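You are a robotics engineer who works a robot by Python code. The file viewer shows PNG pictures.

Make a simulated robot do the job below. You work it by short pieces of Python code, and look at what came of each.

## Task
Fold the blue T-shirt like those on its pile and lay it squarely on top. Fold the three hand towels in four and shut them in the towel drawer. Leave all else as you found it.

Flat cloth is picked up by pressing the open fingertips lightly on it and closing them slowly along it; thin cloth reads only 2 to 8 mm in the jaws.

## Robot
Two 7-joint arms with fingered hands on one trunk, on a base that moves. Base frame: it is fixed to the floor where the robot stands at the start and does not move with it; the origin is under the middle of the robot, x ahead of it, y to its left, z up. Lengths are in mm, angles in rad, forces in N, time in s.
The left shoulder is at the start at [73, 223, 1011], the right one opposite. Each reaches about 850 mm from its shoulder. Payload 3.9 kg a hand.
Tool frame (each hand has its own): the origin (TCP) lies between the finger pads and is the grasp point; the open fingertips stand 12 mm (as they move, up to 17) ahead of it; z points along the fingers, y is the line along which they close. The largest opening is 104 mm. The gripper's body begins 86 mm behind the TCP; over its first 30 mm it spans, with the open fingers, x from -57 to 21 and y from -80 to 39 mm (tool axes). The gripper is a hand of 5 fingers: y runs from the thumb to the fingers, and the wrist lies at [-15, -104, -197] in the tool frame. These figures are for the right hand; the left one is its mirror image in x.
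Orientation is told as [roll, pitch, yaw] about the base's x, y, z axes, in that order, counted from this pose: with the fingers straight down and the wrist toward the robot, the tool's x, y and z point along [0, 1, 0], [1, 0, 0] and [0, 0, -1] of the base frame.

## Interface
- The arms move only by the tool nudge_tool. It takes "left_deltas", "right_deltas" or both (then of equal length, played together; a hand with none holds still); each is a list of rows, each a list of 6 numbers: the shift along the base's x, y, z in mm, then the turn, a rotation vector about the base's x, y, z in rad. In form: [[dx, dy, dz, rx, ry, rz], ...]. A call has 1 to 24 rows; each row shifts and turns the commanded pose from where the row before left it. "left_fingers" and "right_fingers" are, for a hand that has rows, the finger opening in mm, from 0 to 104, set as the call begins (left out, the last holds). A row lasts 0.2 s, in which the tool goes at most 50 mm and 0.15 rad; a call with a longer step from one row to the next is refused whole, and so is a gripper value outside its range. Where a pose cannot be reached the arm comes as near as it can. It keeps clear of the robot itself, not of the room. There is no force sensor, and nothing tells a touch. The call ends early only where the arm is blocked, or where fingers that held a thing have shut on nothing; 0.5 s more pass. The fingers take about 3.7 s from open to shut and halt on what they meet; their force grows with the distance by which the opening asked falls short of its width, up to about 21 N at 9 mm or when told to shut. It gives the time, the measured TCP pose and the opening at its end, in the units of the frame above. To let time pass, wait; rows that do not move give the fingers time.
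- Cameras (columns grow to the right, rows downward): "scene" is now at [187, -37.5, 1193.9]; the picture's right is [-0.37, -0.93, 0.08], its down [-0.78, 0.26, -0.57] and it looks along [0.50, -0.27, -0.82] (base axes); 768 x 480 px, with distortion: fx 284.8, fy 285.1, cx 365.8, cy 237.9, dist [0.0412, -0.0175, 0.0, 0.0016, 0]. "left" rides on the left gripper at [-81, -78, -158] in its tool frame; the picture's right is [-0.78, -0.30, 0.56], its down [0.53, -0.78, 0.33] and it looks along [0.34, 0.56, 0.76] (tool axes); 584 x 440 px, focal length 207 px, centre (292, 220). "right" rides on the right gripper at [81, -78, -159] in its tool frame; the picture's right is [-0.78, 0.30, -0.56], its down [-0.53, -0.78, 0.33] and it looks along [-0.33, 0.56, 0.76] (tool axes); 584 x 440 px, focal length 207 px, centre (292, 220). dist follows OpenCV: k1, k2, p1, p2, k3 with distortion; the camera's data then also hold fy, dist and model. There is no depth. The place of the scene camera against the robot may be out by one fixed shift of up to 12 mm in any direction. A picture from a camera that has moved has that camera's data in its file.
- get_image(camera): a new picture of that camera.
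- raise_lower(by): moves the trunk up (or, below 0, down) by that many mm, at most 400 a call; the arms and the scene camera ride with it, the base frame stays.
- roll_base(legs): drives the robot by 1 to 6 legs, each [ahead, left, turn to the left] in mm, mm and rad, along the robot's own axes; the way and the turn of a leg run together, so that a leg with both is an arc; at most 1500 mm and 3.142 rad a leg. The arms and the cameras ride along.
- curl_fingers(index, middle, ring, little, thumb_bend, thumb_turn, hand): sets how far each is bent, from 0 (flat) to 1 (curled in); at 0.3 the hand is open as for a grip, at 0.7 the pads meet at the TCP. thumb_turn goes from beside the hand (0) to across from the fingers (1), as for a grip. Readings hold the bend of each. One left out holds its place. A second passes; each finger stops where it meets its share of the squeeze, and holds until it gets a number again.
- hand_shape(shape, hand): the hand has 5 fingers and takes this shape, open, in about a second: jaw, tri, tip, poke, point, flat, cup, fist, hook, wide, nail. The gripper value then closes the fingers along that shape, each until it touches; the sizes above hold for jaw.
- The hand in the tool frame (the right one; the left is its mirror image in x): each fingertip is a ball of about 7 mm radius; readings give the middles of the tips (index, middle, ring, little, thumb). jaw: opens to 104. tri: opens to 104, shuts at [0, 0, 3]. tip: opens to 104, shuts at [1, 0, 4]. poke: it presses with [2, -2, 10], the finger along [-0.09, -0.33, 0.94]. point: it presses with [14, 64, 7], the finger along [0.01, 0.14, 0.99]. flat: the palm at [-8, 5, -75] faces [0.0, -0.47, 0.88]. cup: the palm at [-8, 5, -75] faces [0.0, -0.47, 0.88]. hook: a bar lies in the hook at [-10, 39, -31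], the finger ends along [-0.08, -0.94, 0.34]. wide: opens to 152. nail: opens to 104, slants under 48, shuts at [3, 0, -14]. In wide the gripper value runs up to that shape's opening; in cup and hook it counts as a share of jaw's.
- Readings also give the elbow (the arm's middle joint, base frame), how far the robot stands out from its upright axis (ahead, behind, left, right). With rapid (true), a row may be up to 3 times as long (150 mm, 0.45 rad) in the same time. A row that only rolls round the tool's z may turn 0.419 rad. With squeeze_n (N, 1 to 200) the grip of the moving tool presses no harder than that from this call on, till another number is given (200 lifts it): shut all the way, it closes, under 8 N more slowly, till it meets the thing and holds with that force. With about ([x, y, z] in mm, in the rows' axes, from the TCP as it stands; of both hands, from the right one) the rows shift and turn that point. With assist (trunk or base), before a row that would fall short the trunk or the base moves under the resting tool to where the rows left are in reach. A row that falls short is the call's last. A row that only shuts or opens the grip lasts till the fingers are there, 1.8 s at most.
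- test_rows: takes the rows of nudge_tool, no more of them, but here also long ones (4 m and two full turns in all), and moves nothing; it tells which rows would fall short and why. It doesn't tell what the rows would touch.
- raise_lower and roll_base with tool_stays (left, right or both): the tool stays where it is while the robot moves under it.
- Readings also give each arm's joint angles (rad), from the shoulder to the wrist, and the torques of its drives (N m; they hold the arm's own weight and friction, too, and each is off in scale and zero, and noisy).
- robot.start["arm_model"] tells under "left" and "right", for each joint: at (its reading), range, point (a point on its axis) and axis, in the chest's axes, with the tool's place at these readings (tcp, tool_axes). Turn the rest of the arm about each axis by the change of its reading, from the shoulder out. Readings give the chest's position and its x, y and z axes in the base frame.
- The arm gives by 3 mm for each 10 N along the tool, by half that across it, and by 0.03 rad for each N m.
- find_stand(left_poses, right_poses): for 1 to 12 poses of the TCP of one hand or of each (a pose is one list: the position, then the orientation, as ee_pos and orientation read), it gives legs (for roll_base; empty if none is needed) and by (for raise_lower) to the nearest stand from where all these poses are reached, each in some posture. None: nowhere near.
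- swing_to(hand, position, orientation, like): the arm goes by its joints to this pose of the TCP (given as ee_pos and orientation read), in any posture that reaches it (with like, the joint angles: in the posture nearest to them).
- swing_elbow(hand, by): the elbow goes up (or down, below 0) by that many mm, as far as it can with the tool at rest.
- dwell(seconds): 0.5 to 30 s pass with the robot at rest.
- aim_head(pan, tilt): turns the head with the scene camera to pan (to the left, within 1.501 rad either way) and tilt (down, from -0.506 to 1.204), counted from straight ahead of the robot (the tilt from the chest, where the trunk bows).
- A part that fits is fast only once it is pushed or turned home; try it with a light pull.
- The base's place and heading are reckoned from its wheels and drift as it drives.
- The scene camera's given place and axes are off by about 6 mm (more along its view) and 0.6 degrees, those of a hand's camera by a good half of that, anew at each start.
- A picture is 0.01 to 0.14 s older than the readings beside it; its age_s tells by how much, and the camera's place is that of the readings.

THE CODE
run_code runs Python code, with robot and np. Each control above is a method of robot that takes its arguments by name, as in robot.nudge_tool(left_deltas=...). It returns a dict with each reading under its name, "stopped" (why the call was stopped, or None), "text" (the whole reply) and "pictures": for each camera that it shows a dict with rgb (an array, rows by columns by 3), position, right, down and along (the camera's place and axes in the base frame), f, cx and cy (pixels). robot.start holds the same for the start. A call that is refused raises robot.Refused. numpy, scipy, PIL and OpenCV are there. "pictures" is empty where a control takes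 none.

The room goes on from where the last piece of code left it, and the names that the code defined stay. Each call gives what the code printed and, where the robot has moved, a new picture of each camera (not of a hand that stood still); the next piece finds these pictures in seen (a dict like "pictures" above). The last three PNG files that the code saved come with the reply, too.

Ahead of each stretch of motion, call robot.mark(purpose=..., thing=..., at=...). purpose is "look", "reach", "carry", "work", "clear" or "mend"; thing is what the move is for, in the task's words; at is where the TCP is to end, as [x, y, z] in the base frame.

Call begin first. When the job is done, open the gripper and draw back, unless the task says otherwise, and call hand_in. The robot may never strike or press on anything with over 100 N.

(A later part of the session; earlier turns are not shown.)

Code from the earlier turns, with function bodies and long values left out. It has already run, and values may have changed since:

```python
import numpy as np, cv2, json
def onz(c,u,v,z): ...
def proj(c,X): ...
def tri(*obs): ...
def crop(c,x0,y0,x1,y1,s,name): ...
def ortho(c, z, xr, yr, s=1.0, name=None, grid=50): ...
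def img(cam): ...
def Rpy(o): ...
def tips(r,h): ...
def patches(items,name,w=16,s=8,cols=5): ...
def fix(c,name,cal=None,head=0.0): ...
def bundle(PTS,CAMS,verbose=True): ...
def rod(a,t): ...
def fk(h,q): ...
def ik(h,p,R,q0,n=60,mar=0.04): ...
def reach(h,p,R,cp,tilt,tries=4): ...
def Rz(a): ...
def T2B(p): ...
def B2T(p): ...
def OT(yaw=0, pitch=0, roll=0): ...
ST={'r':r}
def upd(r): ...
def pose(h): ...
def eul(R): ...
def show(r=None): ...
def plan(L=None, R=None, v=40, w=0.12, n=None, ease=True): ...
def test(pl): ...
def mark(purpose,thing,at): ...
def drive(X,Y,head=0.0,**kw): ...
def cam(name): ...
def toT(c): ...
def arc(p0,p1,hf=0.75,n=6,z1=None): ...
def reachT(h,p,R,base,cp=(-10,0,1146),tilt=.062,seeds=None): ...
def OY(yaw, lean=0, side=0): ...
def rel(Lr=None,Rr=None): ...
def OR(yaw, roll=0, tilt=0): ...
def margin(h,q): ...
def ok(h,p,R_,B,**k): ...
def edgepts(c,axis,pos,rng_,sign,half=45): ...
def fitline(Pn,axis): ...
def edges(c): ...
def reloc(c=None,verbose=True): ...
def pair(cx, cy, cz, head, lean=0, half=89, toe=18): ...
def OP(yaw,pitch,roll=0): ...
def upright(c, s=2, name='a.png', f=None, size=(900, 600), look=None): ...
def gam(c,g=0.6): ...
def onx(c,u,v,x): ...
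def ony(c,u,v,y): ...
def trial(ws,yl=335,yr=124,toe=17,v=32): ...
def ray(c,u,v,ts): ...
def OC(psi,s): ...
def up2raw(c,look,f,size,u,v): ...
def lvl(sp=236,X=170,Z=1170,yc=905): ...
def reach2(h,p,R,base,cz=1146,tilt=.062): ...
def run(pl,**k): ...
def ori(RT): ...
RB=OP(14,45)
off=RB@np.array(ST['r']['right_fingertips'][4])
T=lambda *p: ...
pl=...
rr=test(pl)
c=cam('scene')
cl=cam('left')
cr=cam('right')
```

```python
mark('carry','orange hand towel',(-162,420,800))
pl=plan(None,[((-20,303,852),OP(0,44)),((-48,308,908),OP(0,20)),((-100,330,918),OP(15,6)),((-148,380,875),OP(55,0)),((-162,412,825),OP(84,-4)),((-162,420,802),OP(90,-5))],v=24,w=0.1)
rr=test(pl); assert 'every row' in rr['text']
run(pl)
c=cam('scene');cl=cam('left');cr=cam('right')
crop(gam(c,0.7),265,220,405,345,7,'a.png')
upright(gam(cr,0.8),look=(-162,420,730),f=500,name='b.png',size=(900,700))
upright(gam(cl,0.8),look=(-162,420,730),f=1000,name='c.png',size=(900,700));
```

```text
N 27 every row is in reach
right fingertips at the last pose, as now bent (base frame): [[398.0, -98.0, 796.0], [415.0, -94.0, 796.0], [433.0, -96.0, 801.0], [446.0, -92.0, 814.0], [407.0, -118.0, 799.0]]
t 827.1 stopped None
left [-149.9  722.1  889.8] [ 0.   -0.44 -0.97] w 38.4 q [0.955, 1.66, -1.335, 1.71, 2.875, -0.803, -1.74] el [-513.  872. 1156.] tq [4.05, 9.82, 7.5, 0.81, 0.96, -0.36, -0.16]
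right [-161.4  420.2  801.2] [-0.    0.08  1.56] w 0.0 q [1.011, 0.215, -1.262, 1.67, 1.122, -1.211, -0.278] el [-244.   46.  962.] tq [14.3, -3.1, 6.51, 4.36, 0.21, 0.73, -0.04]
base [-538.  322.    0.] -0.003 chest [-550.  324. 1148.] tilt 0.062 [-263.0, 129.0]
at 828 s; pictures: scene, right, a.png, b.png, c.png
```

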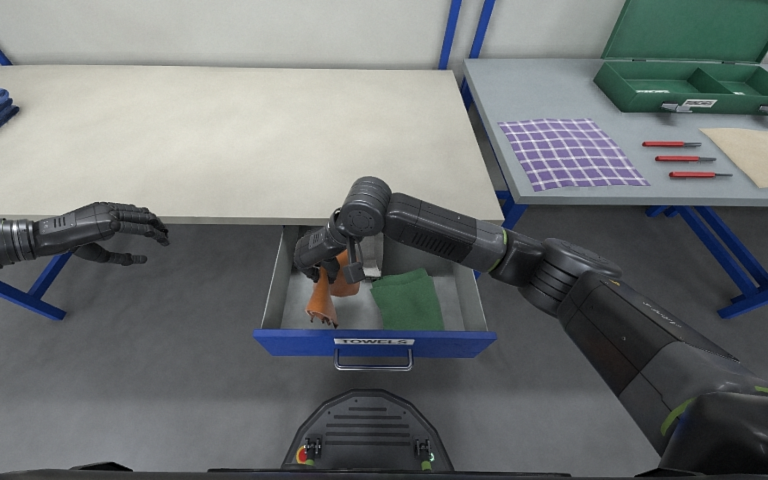

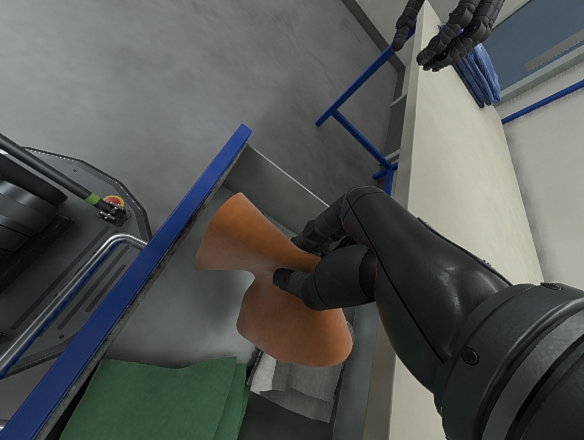

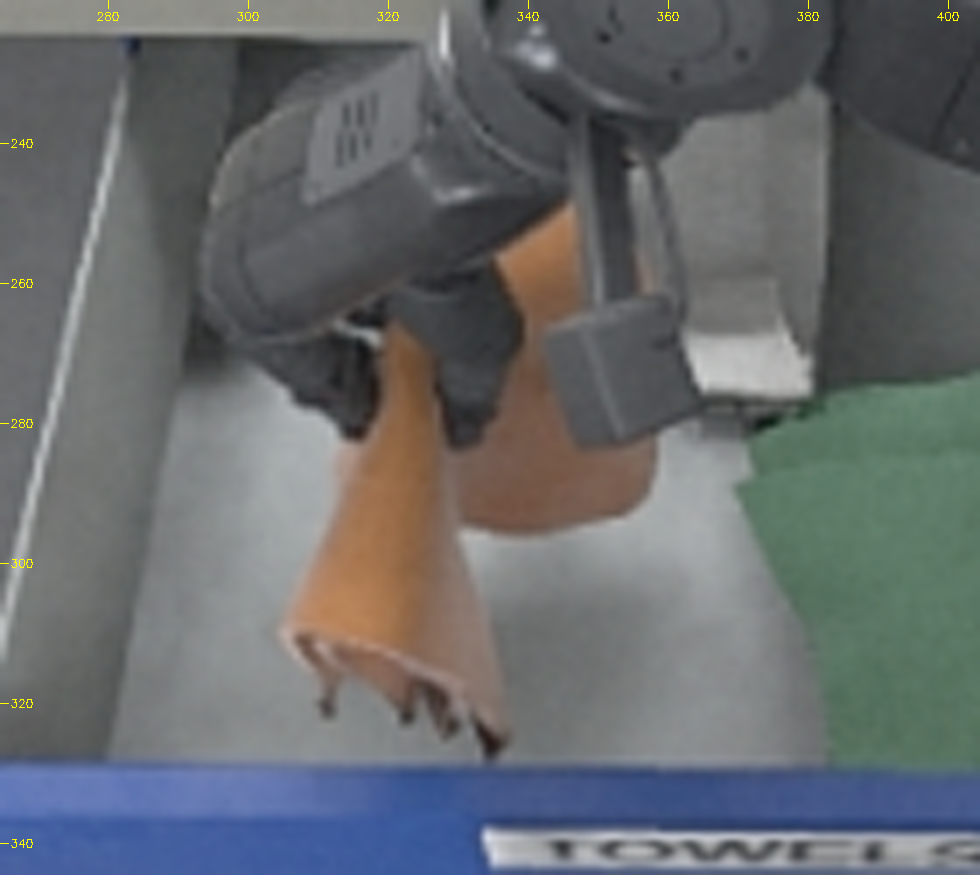

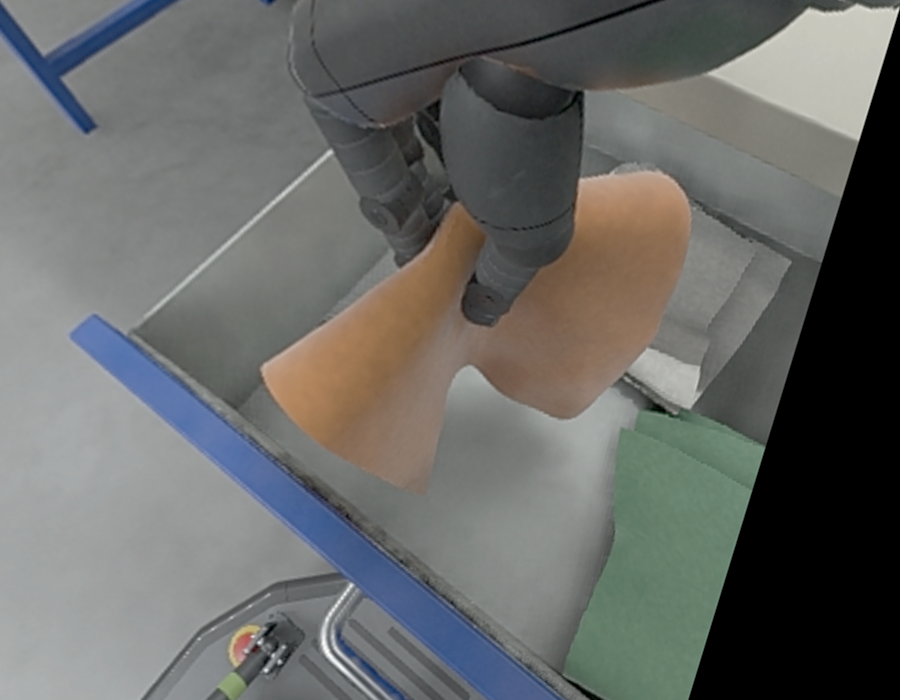

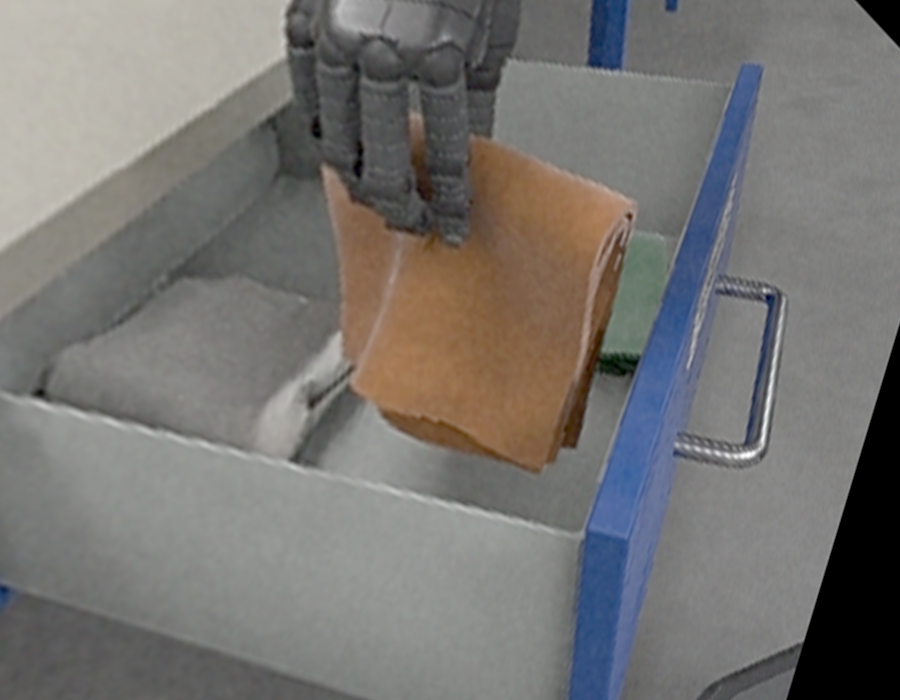

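```python
pl=plan(None,[((-160,392,795),OP(90,-20)),((-158,376,776),OP(90,-30))],v=16,w=0.09)
rr=test(pl); assert 'every row' in rr['text']
run(pl)
c=cam('scene');cl=cam('left');cr=cam('right')
crop(gam(c,0.7),285,220,425,345,7,'a.png')
upright(gam(cr,0.8),look=(-162,370,700),f=500,name='b.png',size=(900,700))
upright(gam(cl,0.8),look=(-162,380,700),f=1100,name='c.png',size=(900,700))
print(robot.test_rows(right_deltas=[list(x) for x in plan(None,[((-158,410,752),OP(90,-32)),((-158,436,715),OP(90,-32)),((-158,442,662),OP(90,-30))],v=20)['right']])['text'])
```

```text
N 6 every row is in reach
right fingertips at the last pose, as now bent (base frame): [[410.0, -143.0, 769.0], [427.0, -141.0, 771.0], [443.0, -140.0, 777.0], [456.0, -130.0, 786.0], [414.0, -160.0, 781.0]]
t 829.4 stopped None
left [-149.8  722.2  889.6] [ 0.   -0.44 -0.97] w 38.4 q [0.955, 1.66, -1.335, 1.712, 2.875, -0.801, -1.738] el [-513.  872. 1156.] tq [3.54, 10.12, 7.47, 0.77, 1.0, -0.38, -0.17]
right [-157.2  375.9  776.3] [0.   0.53 1.57] w 0.0 q [1.131, 0.082, -1.417, 1.503, 1.093, -1.517, -0.209] el [-222.   90.  991.] tq [15.75, -3.82, 6.36, 3.38, 0.06, 0.05, 0.08]
base [-538.  322.    0.] -0.003 chest [-550.  324. 1148.] tilt 0.062 [-263.0, 129.0]
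every row is in reach
right fingertips at the last pose, as now bent (base frame): [[399.0, -78.0, 655.0], [415.0, -76.0, 657.0], [431.0, -75.0, 662.0], [445.0, -65.0, 672.0], [403.0, -94.0, 666.0]]
at 830 s; pictures: scene, right, a.png, b.png, c.png
```

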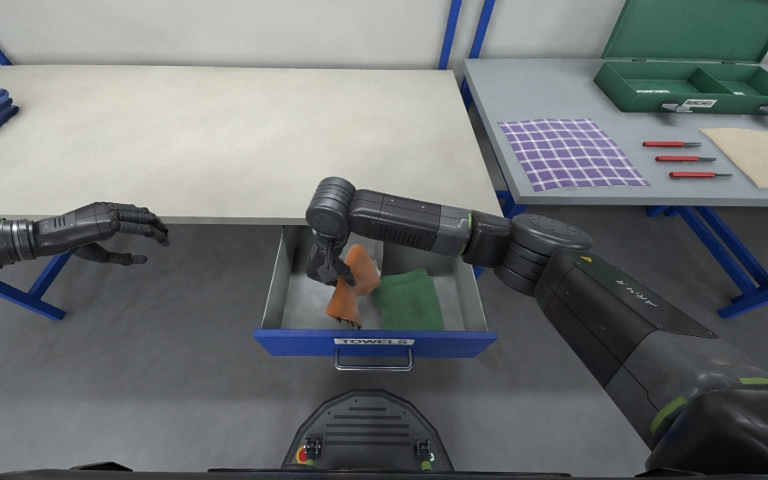

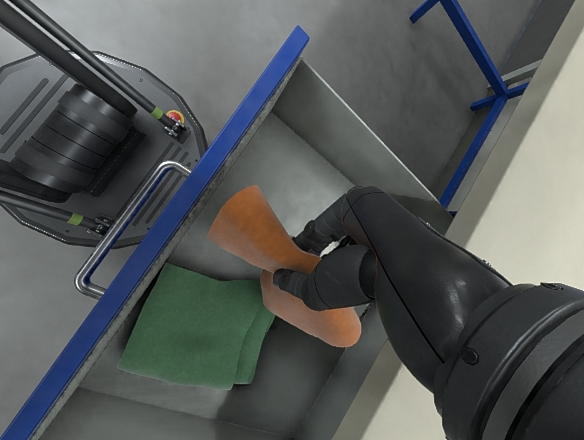

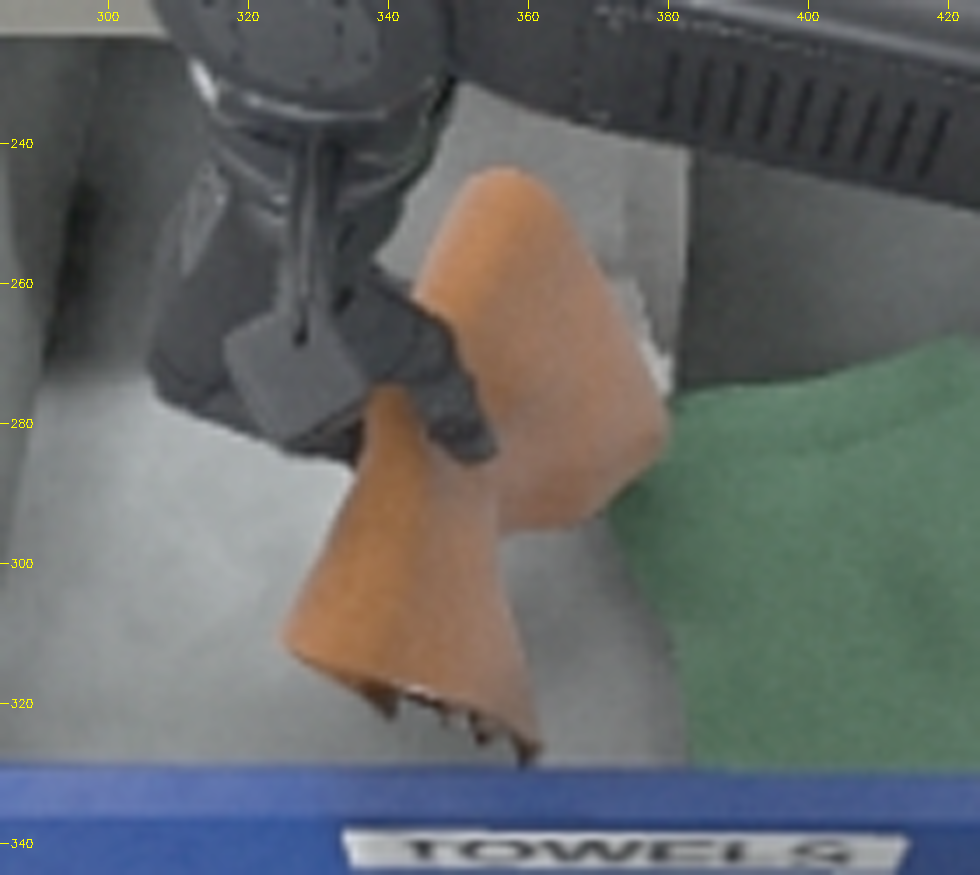

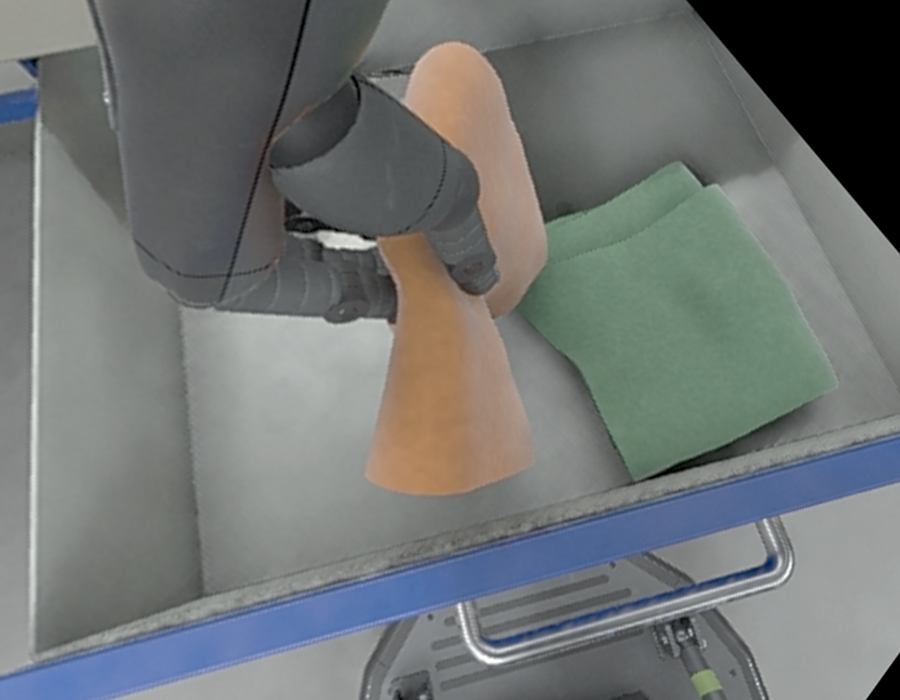

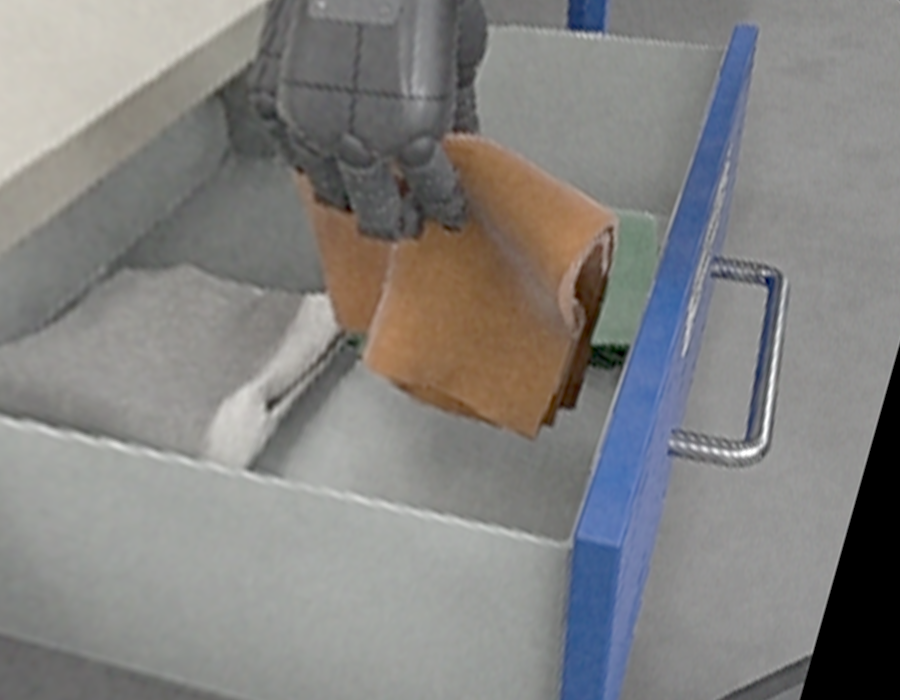

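```python
def up2raw(c,look,f,size,u,v):
    a=np.array(look)-c['position']; a=a/np.linalg.norm(a); r=np.cross(a,[0,0,1.]); r/=np.linalg.norm(r); dn=np.cross(a,r)
    P=c['position']+300*(a+(u-size[0]/2)/f*r+(v-size[1]/2)/f*dn); return (c,*proj(c,P[None])[0][0])
U=lambda u,v: up2raw(cl,(-162,380,700),1100,(900,700),u,v)
print('outer',tri((c,340.5,322),U(536,436)))
print('2nd',tri((c,353,325.5),U(553,424)))
print('inner',tri((c,359,329),U(572,407)))
print('closed corner',tri((c,380,282),U(345,332)))
for Y in (370,390): print(Y,ony(*U(367,363),Y),ony(*U(450,412),Y))
```

```text
outer (array([-208.1,  389.6,  666.2]), [0.1, 0.1])
2nd (array([-210.7,  360.4,  651.4]), [0.6, 0.6])
inner (array([-218.1,  345.7,  652.4]), [1.7, 1.7])
closed corner (array([-76. , 291.8, 630.9]), [8.0, 8.0])
370 [-114.799  370.     675.202] [-158.83   370.     654.249]
390 [-123.283  390.     690.798] [-165.203  390.     670.85 ]
at 830 s; pictures: none, as the robot has not moved
```

```python
mark('carry','orange hand towel',(-158,438,662))
ws=[((378,752),-35),((386,732),-37),((412,720),-37),((436,704),-35)]
pl=plan(None,[((-158,y,z),OP(90,p)) for (y,z),p in ws],v=13,w=0.09)
rr=test(pl); assert 'every row' in rr['text']
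run(pl)
c=cam('scene');cl=cam('left');cr=cam('right')
crop(gam(c,0.7),275,220,415,345,7,'a.png')
upright(gam(cr,0.8),look=(-162,390,660),f=550,name='b.png',size=(900,700))
upright(gam(cl,0.8),look=(-162,400,690),f=1100,name='c.png',size=(900,700));
```

```text
N 10 every row is in reach
right fingertips at the last pose, as now bent (base frame): [[399.0, -85.0, 697.0], [416.0, -82.0, 699.0], [432.0, -81.0, 704.0], [446.0, -70.0, 713.0], [404.0, -100.0, 710.0]]
t 832.4 stopped None
left [-149.9  722.2  889.7] [ 0.   -0.44 -0.97] w 38.4 q [0.955, 1.663, -1.333, 1.716, 2.873, -0.801, -1.735] el [-513.  872. 1155.] tq [4.46, 9.32, 7.58, 0.33, 0.98, -0.39, -0.17]
right [-158.2  436.1  704. ] [-0.    0.61  1.57] w 0.0 q [1.068, -0.187, -1.529, 1.087, 1.019, -1.405, -0.281] el [-241.  178.  975.] tq [14.4, -4.93, 5.02, 4.13, 0.09, 0.09, 0.07]
base [-538.  322.    0.] -0.003 chest [-550.  325. 1147.] tilt 0.062 [-263.0, 129.0]
at 833 s; pictures: scene, right, a.png, b.png, c.png
```

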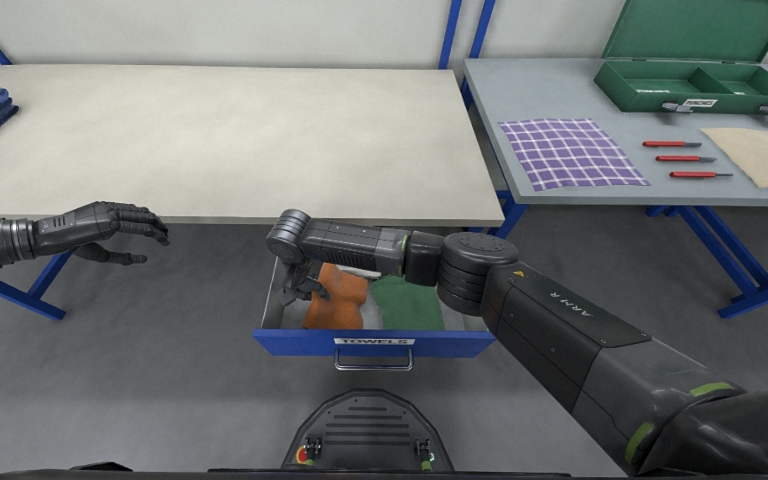

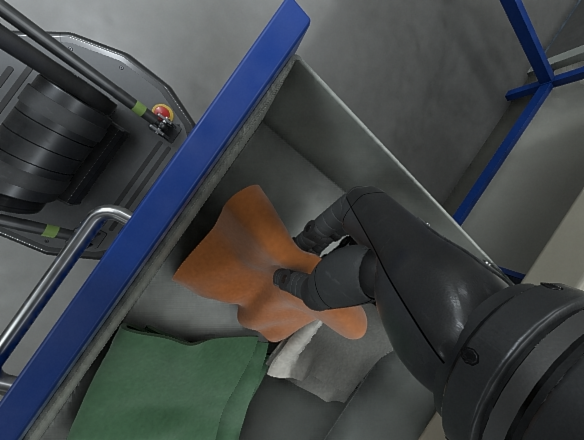

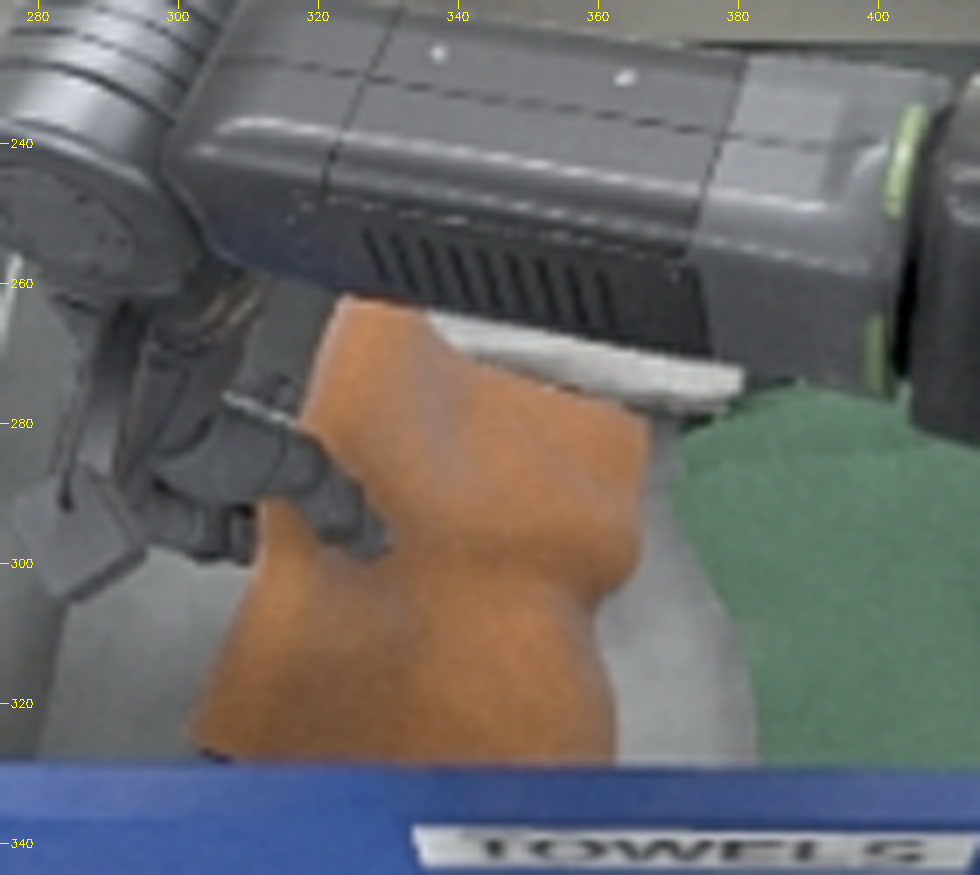

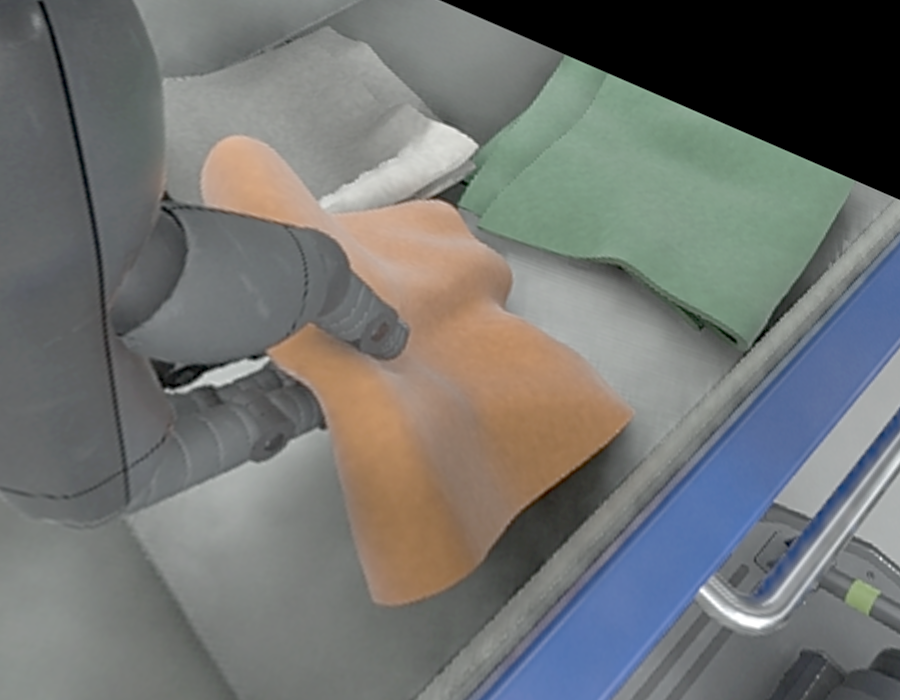

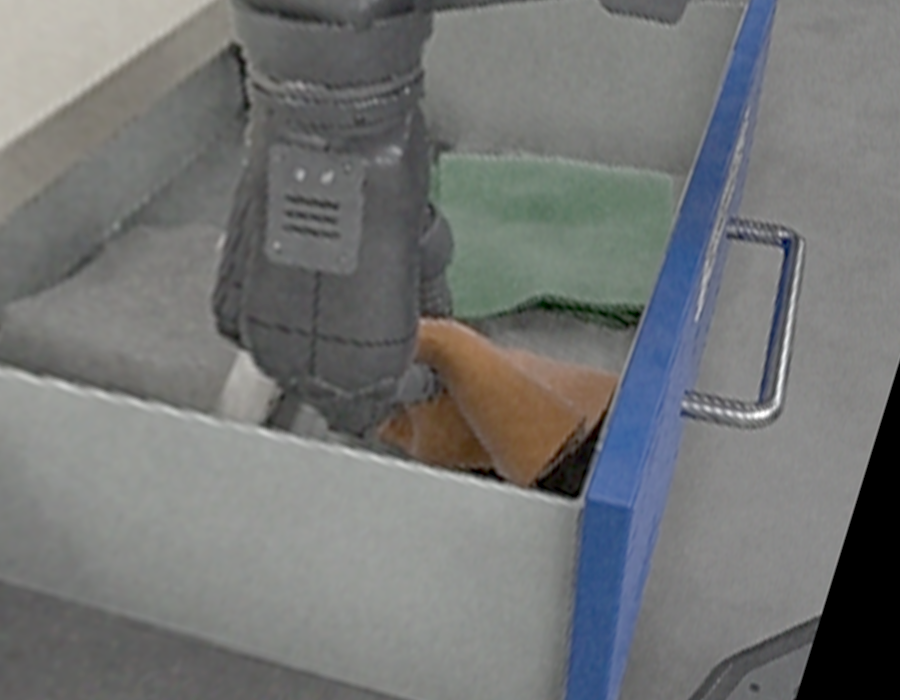

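```python
ws=[((440,684),-33),((439,665),-30)]
pl=plan(None,[((-158,y,z),OP(90,p)) for (y,z),p in ws],v=9,w=0.09)
rr=test(pl); assert 'every row' in rr['text']
run(pl)
c=cam('scene');cl=cam('left');cr=cam('right')
crop(gam(c,0.7),275,220,415,345,7,'a.png')
upright(gam(cr,0.8),look=(-162,400,650),f=600,name='b.png',size=(1000,800))
ortho(gam(cr,0.8),640,(-270,0),(270,560),3,'c.png');
```

```text
N 6 every row is in reach
right fingertips at the last pose, as now bent (base frame): [[399.0, -81.0, 658.0], [416.0, -79.0, 660.0], [432.0, -78.0, 665.0], [446.0, -68.0, 675.0], [404.0, -97.0, 669.0]]
t 834.1 stopped None
left [-150.   722.2  889.7] [ 0.   -0.44 -0.97] w 38.4 q [0.955, 1.662, -1.333, 1.714, 2.873, -0.801, -1.737] el [-513.  872. 1155.] tq [4.26, 9.61, 7.11, 0.47, 0.91, -0.39, -0.2]
right [-158.1  438.7  665.2] [0.   0.53 1.57] w 0.0 q [0.998, -0.168, -1.529, 1.037, 0.99, -1.276, -0.328] el [-252.  171.  956.] tq [13.95, -5.67, 4.88, 3.12, 0.01, 0.17, -0.04]
base [-538.  322.    0.] -0.003 chest [-550.  324. 1147.] tilt 0.062 [-263.0, 129.0]
at 834 s; pictures: scene, right, a.png, b.png, c.png
```

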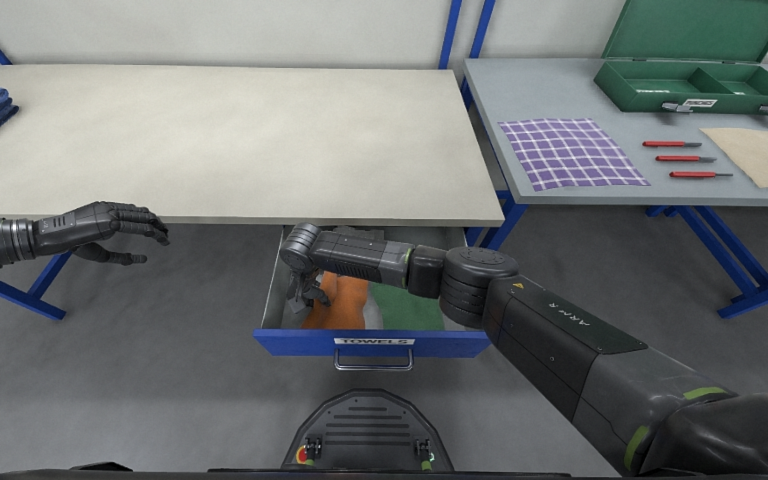

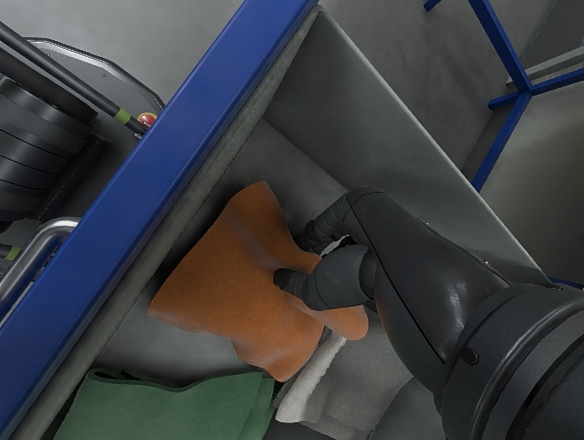

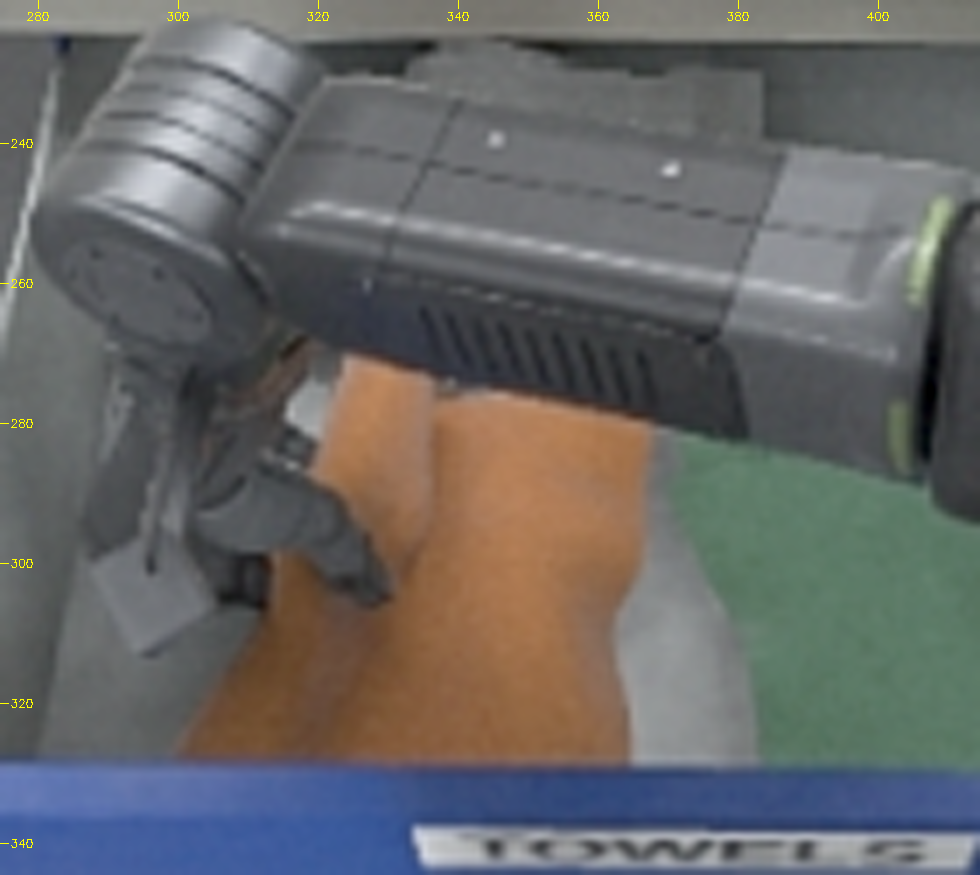

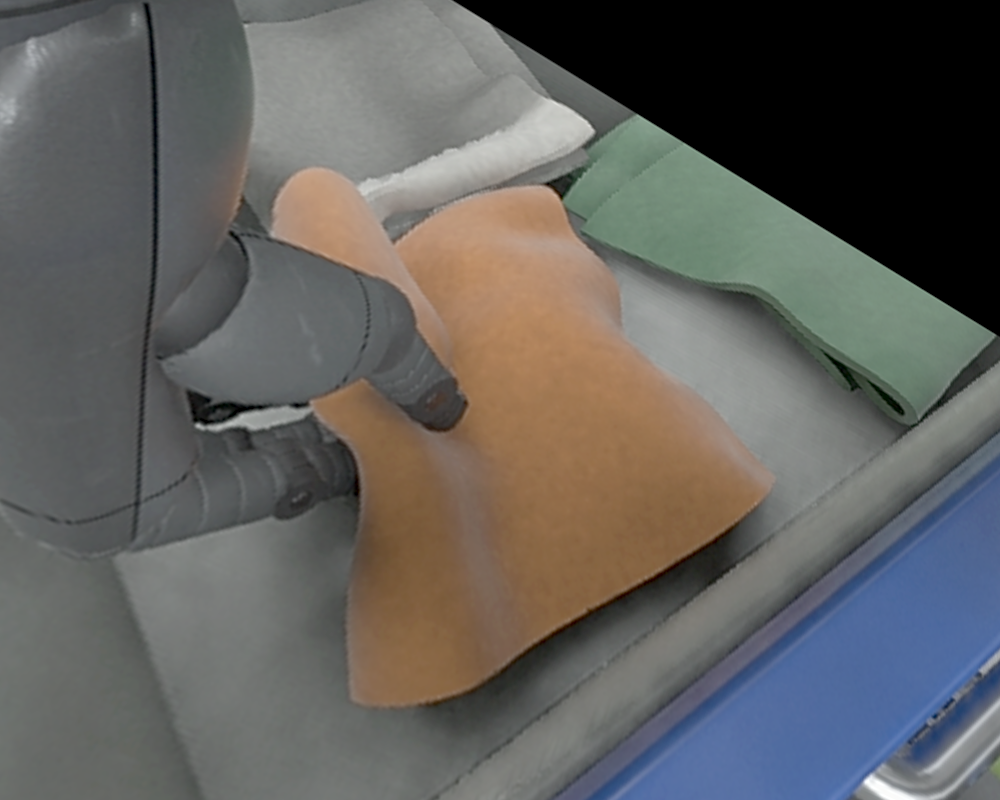

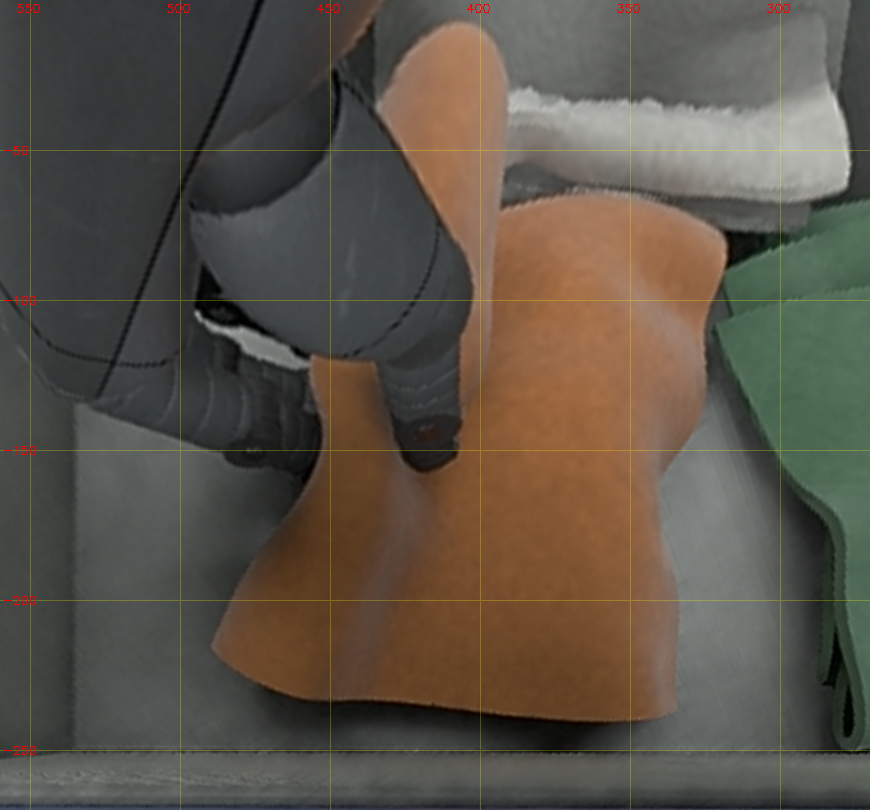

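```python
mark('clear','orange hand towel',(-158,450,800))
run(rel(None,[[0,0.3,0.3]]*6),rf=38,squeeze_n=200,quiet=True)
ws=[((455,669),-19),((471,675),-6),((470,720),0),((450,800),2)]
pl=plan(None,[((-156,y,z),OP(90,p)) for (y,z),p in ws],v=15,w=0.09)
rr=test(pl); assert 'every row' in rr['text']
run(pl)
c=cam('scene');cl=cam('left');cr=cam('right')
upright(gam(cl,0.8),look=(-162,350,660),f=1100,name='a.png',size=(900,700))
upright(gam(cr,0.8),look=(-162,380,640),f=700,name='b.png',size=(1000,800))
ortho(gam(cr,0.8),640,(-270,0),(130,560),2.4,'c.png');
```

```text
N 16 every row is in reach
right fingertips at the last pose, as now bent (base frame): [[396.0, -46.0, 798.0], [413.0, -43.0, 798.0], [429.0, -39.0, 802.0], [443.0, -36.0, 814.0], [410.0, -97.0, 797.0]]
t 840.1 stopped None
left [-149.9  722.2  889.6] [ 0.   -0.44 -0.97] w 38.4 q [0.955, 1.66, -1.337, 1.71, 2.876, -0.803, -1.74] el [-513.  872. 1156.] tq [4.27, 9.93, 7.67, 0.8, 0.89, -0.39, -0.18]
right [-155.5  450.1  800.5] [-0.   -0.04  1.57] w 37.6 q [1.044, 0.202, -1.325, 1.614, 1.194, -1.03, -0.319] el [-238.   50.  970.] tq [14.93, -2.8, 6.37, 4.28, 0.19, 0.65, 0.02]
base [-538.  322.    0.] -0.003 chest [-550.  324. 1148.] tilt 0.061 [-263.0, 129.0]
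at 840 s; pictures: scene, right, a.png, b.png, c.png
```

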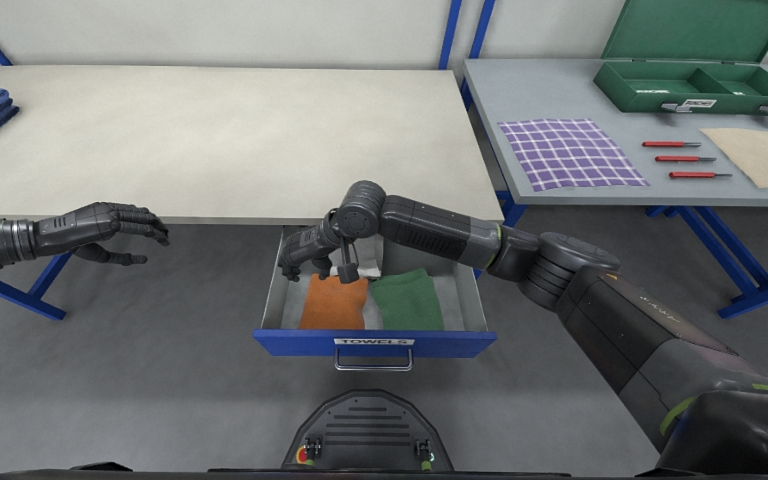

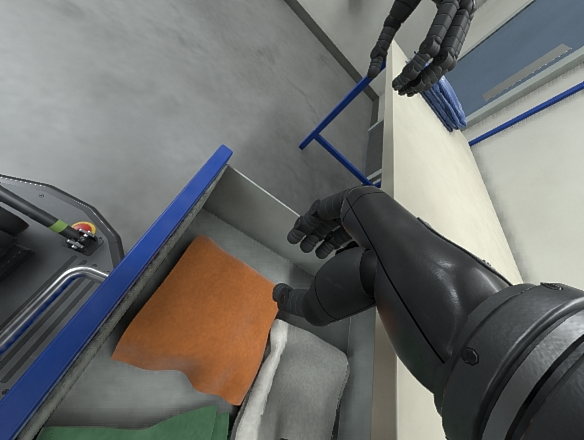

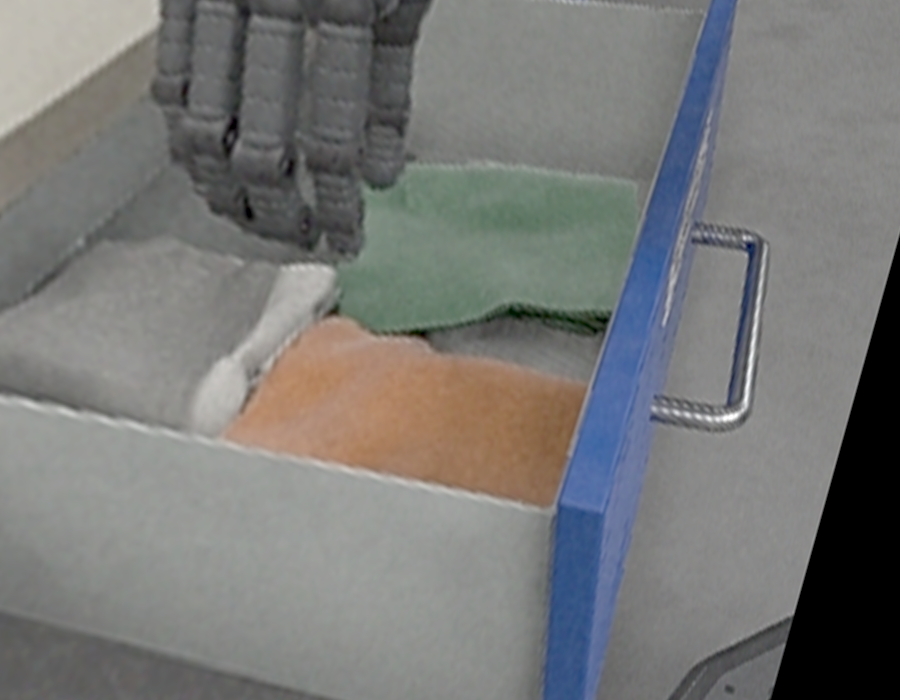

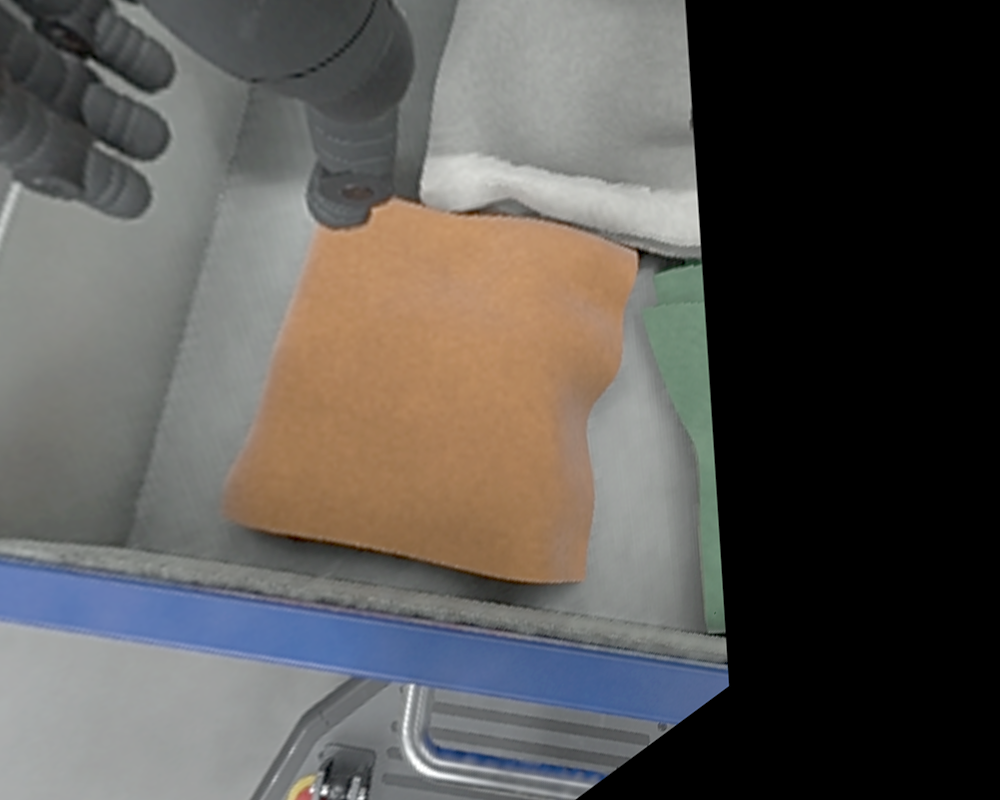

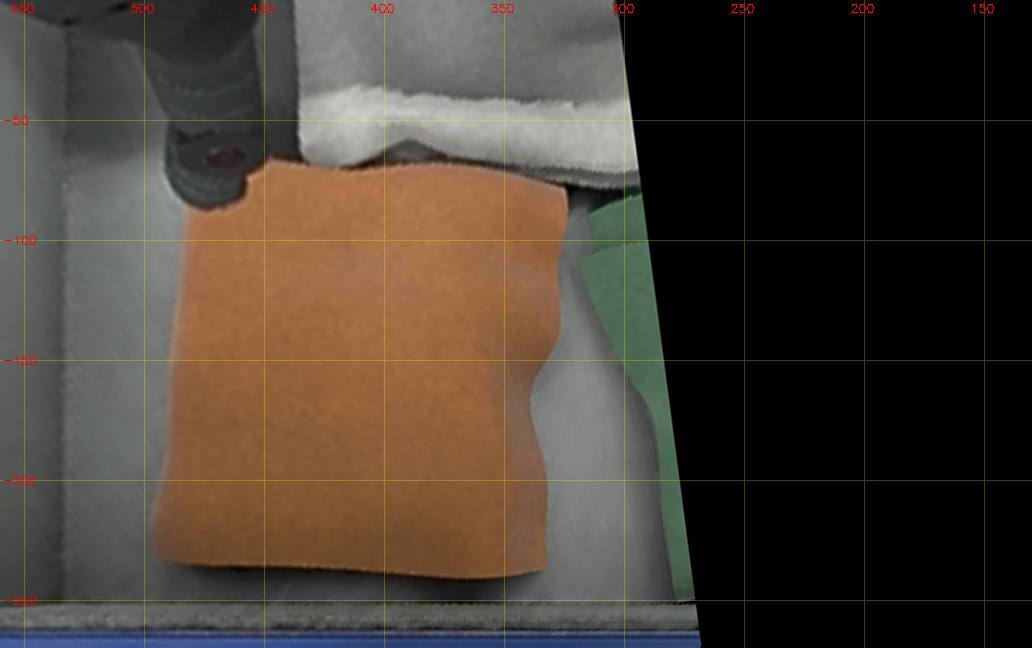

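```python
mark('look','orange hand towel',(-150,300,785))
pl=plan(None,[((-152,375,800),OP(86,22)),((-150,300,785),OP(80,42))],v=26,w=0.11)
rr=test(pl); assert 'every row' in rr['text']
run(pl)
c=cam('scene');cl=cam('left');cr=cam('right')
print(cr['position'])
upright(gam(cr,0.8),look=(-160,345,640),f=1100,name='b.png',size=(1100,600))
ortho(gam(c,0.7),640,(-270,130),(70,550),2.1,'a.png');
```

```text
N 8 every row is in reach
right fingertips at the last pose, as now bent (base frame): [[429.0, -196.0, 800.0], [446.0, -196.0, 800.0], [463.0, -198.0, 803.0], [477.0, -205.0, 814.0], [434.0, -236.0, 765.0]]
t 842.2 stopped None
left [-150.5  722.4  889.9] [ 0.   -0.44 -0.97] w 38.4 q [0.955, 1.66, -1.337, 1.707, 2.878, -0.806, -1.742] el [-513.  872. 1155.] tq [4.23, 9.34, 7.73, 0.96, 0.81, -0.3, -0.11]
right [-150.8  299.8  785.1] [ 0.   -0.73  1.4 ] w 37.6 q [0.408, 0.674, -0.806, 1.717, 2.079, -0.696, -1.463] el [-408.  -96.  901.] tq [10.5, 2.99, 4.82, 5.22, 0.75, 0.11, 0.04]
base [-538.  322.    0.] -0.003 chest [-550.  323. 1147.] tilt 0.061 [-263.0, 129.0]
[-260.986  155.455  851.607]
at 842 s; pictures: scene, right, b.png, a.png
```

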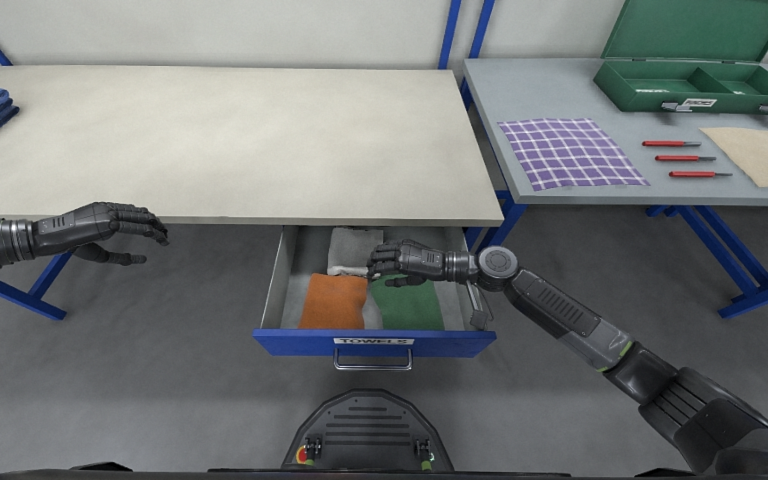

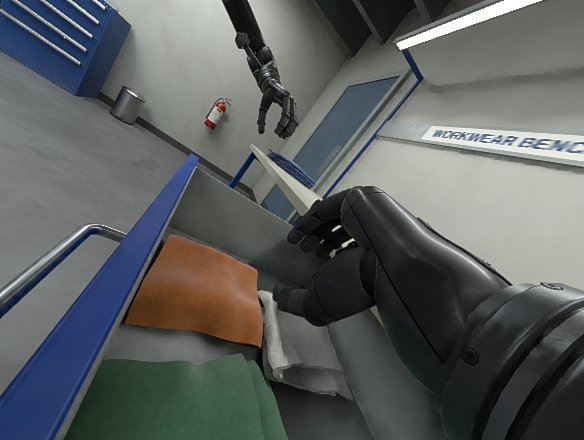

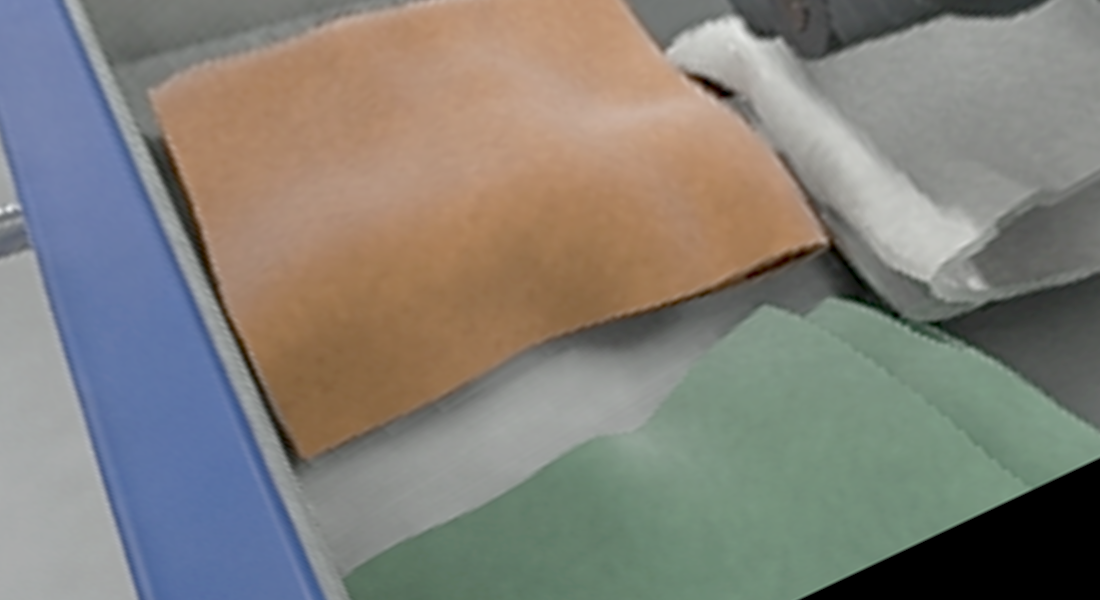

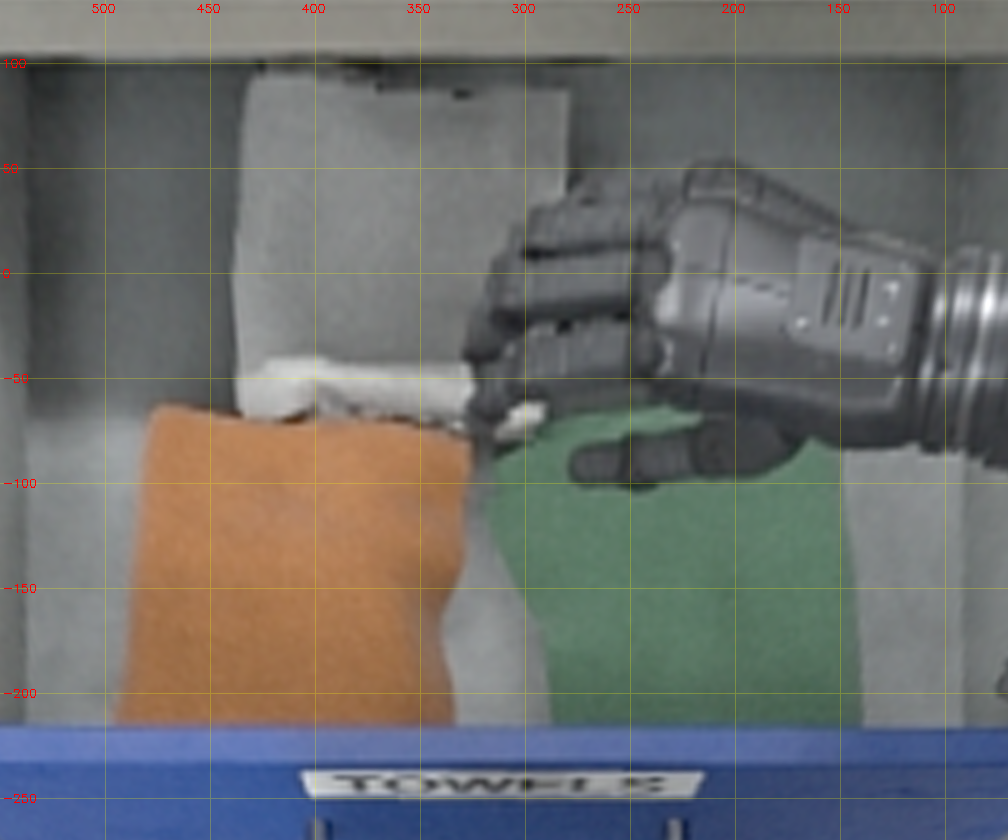

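```python
crop(gam(cr,0.6),110,225,280,360,6,'a.png')
U=lambda u,v: up2raw(cr,(-160,345,640),1100,(1100,600),u,v)
for z in (626,632,640,650): print(z,onz(*U(303,458),z).round(),onz(*U(530,347),z).round(),onz(*U(828,243),z).round(),onz(*U(152,93),z).round())
# plane sweep right cam vs scene vs left for surface height
def patch(cam_,x,y,z,h=16,s=1.5): 
    im=ortho(cam_,z,(x-h,x+h),(y-h,y+h),s,None,0).astype('f4').mean(2); return im
print(tri((c,368,280),U(828,243)), tri((c,361,306),U(530,347)), tri((c,312,273.5),(cr,258,268)))
```

```text
626 [-236.  336.  626.] [-167.  344.  626.] [-66. 339. 626.] [-230.  519.  626.]
632 [-237.  332.  632.] [-170.  339.  632.] [-71. 334. 632.] [-231.  510.  632.]
640 [-237.  325.  640.] [-173.  332.  640.] [-78. 328. 640.] [-232.  497.  640.]
650 [-239.  317.  650.] [-177.  324.  650.] [-87. 320. 650.] [-233.  481.  650.]
(array([-85.7, 322.9, 646.2]), [2.0, 2.0]) (array([-161.9,  341.4,  631.1]), [6.8, 6.8]) (array([-75.1, 471.7, 661.6]), [2.5, 2.5])
at 842 s; pictures: a.png
```

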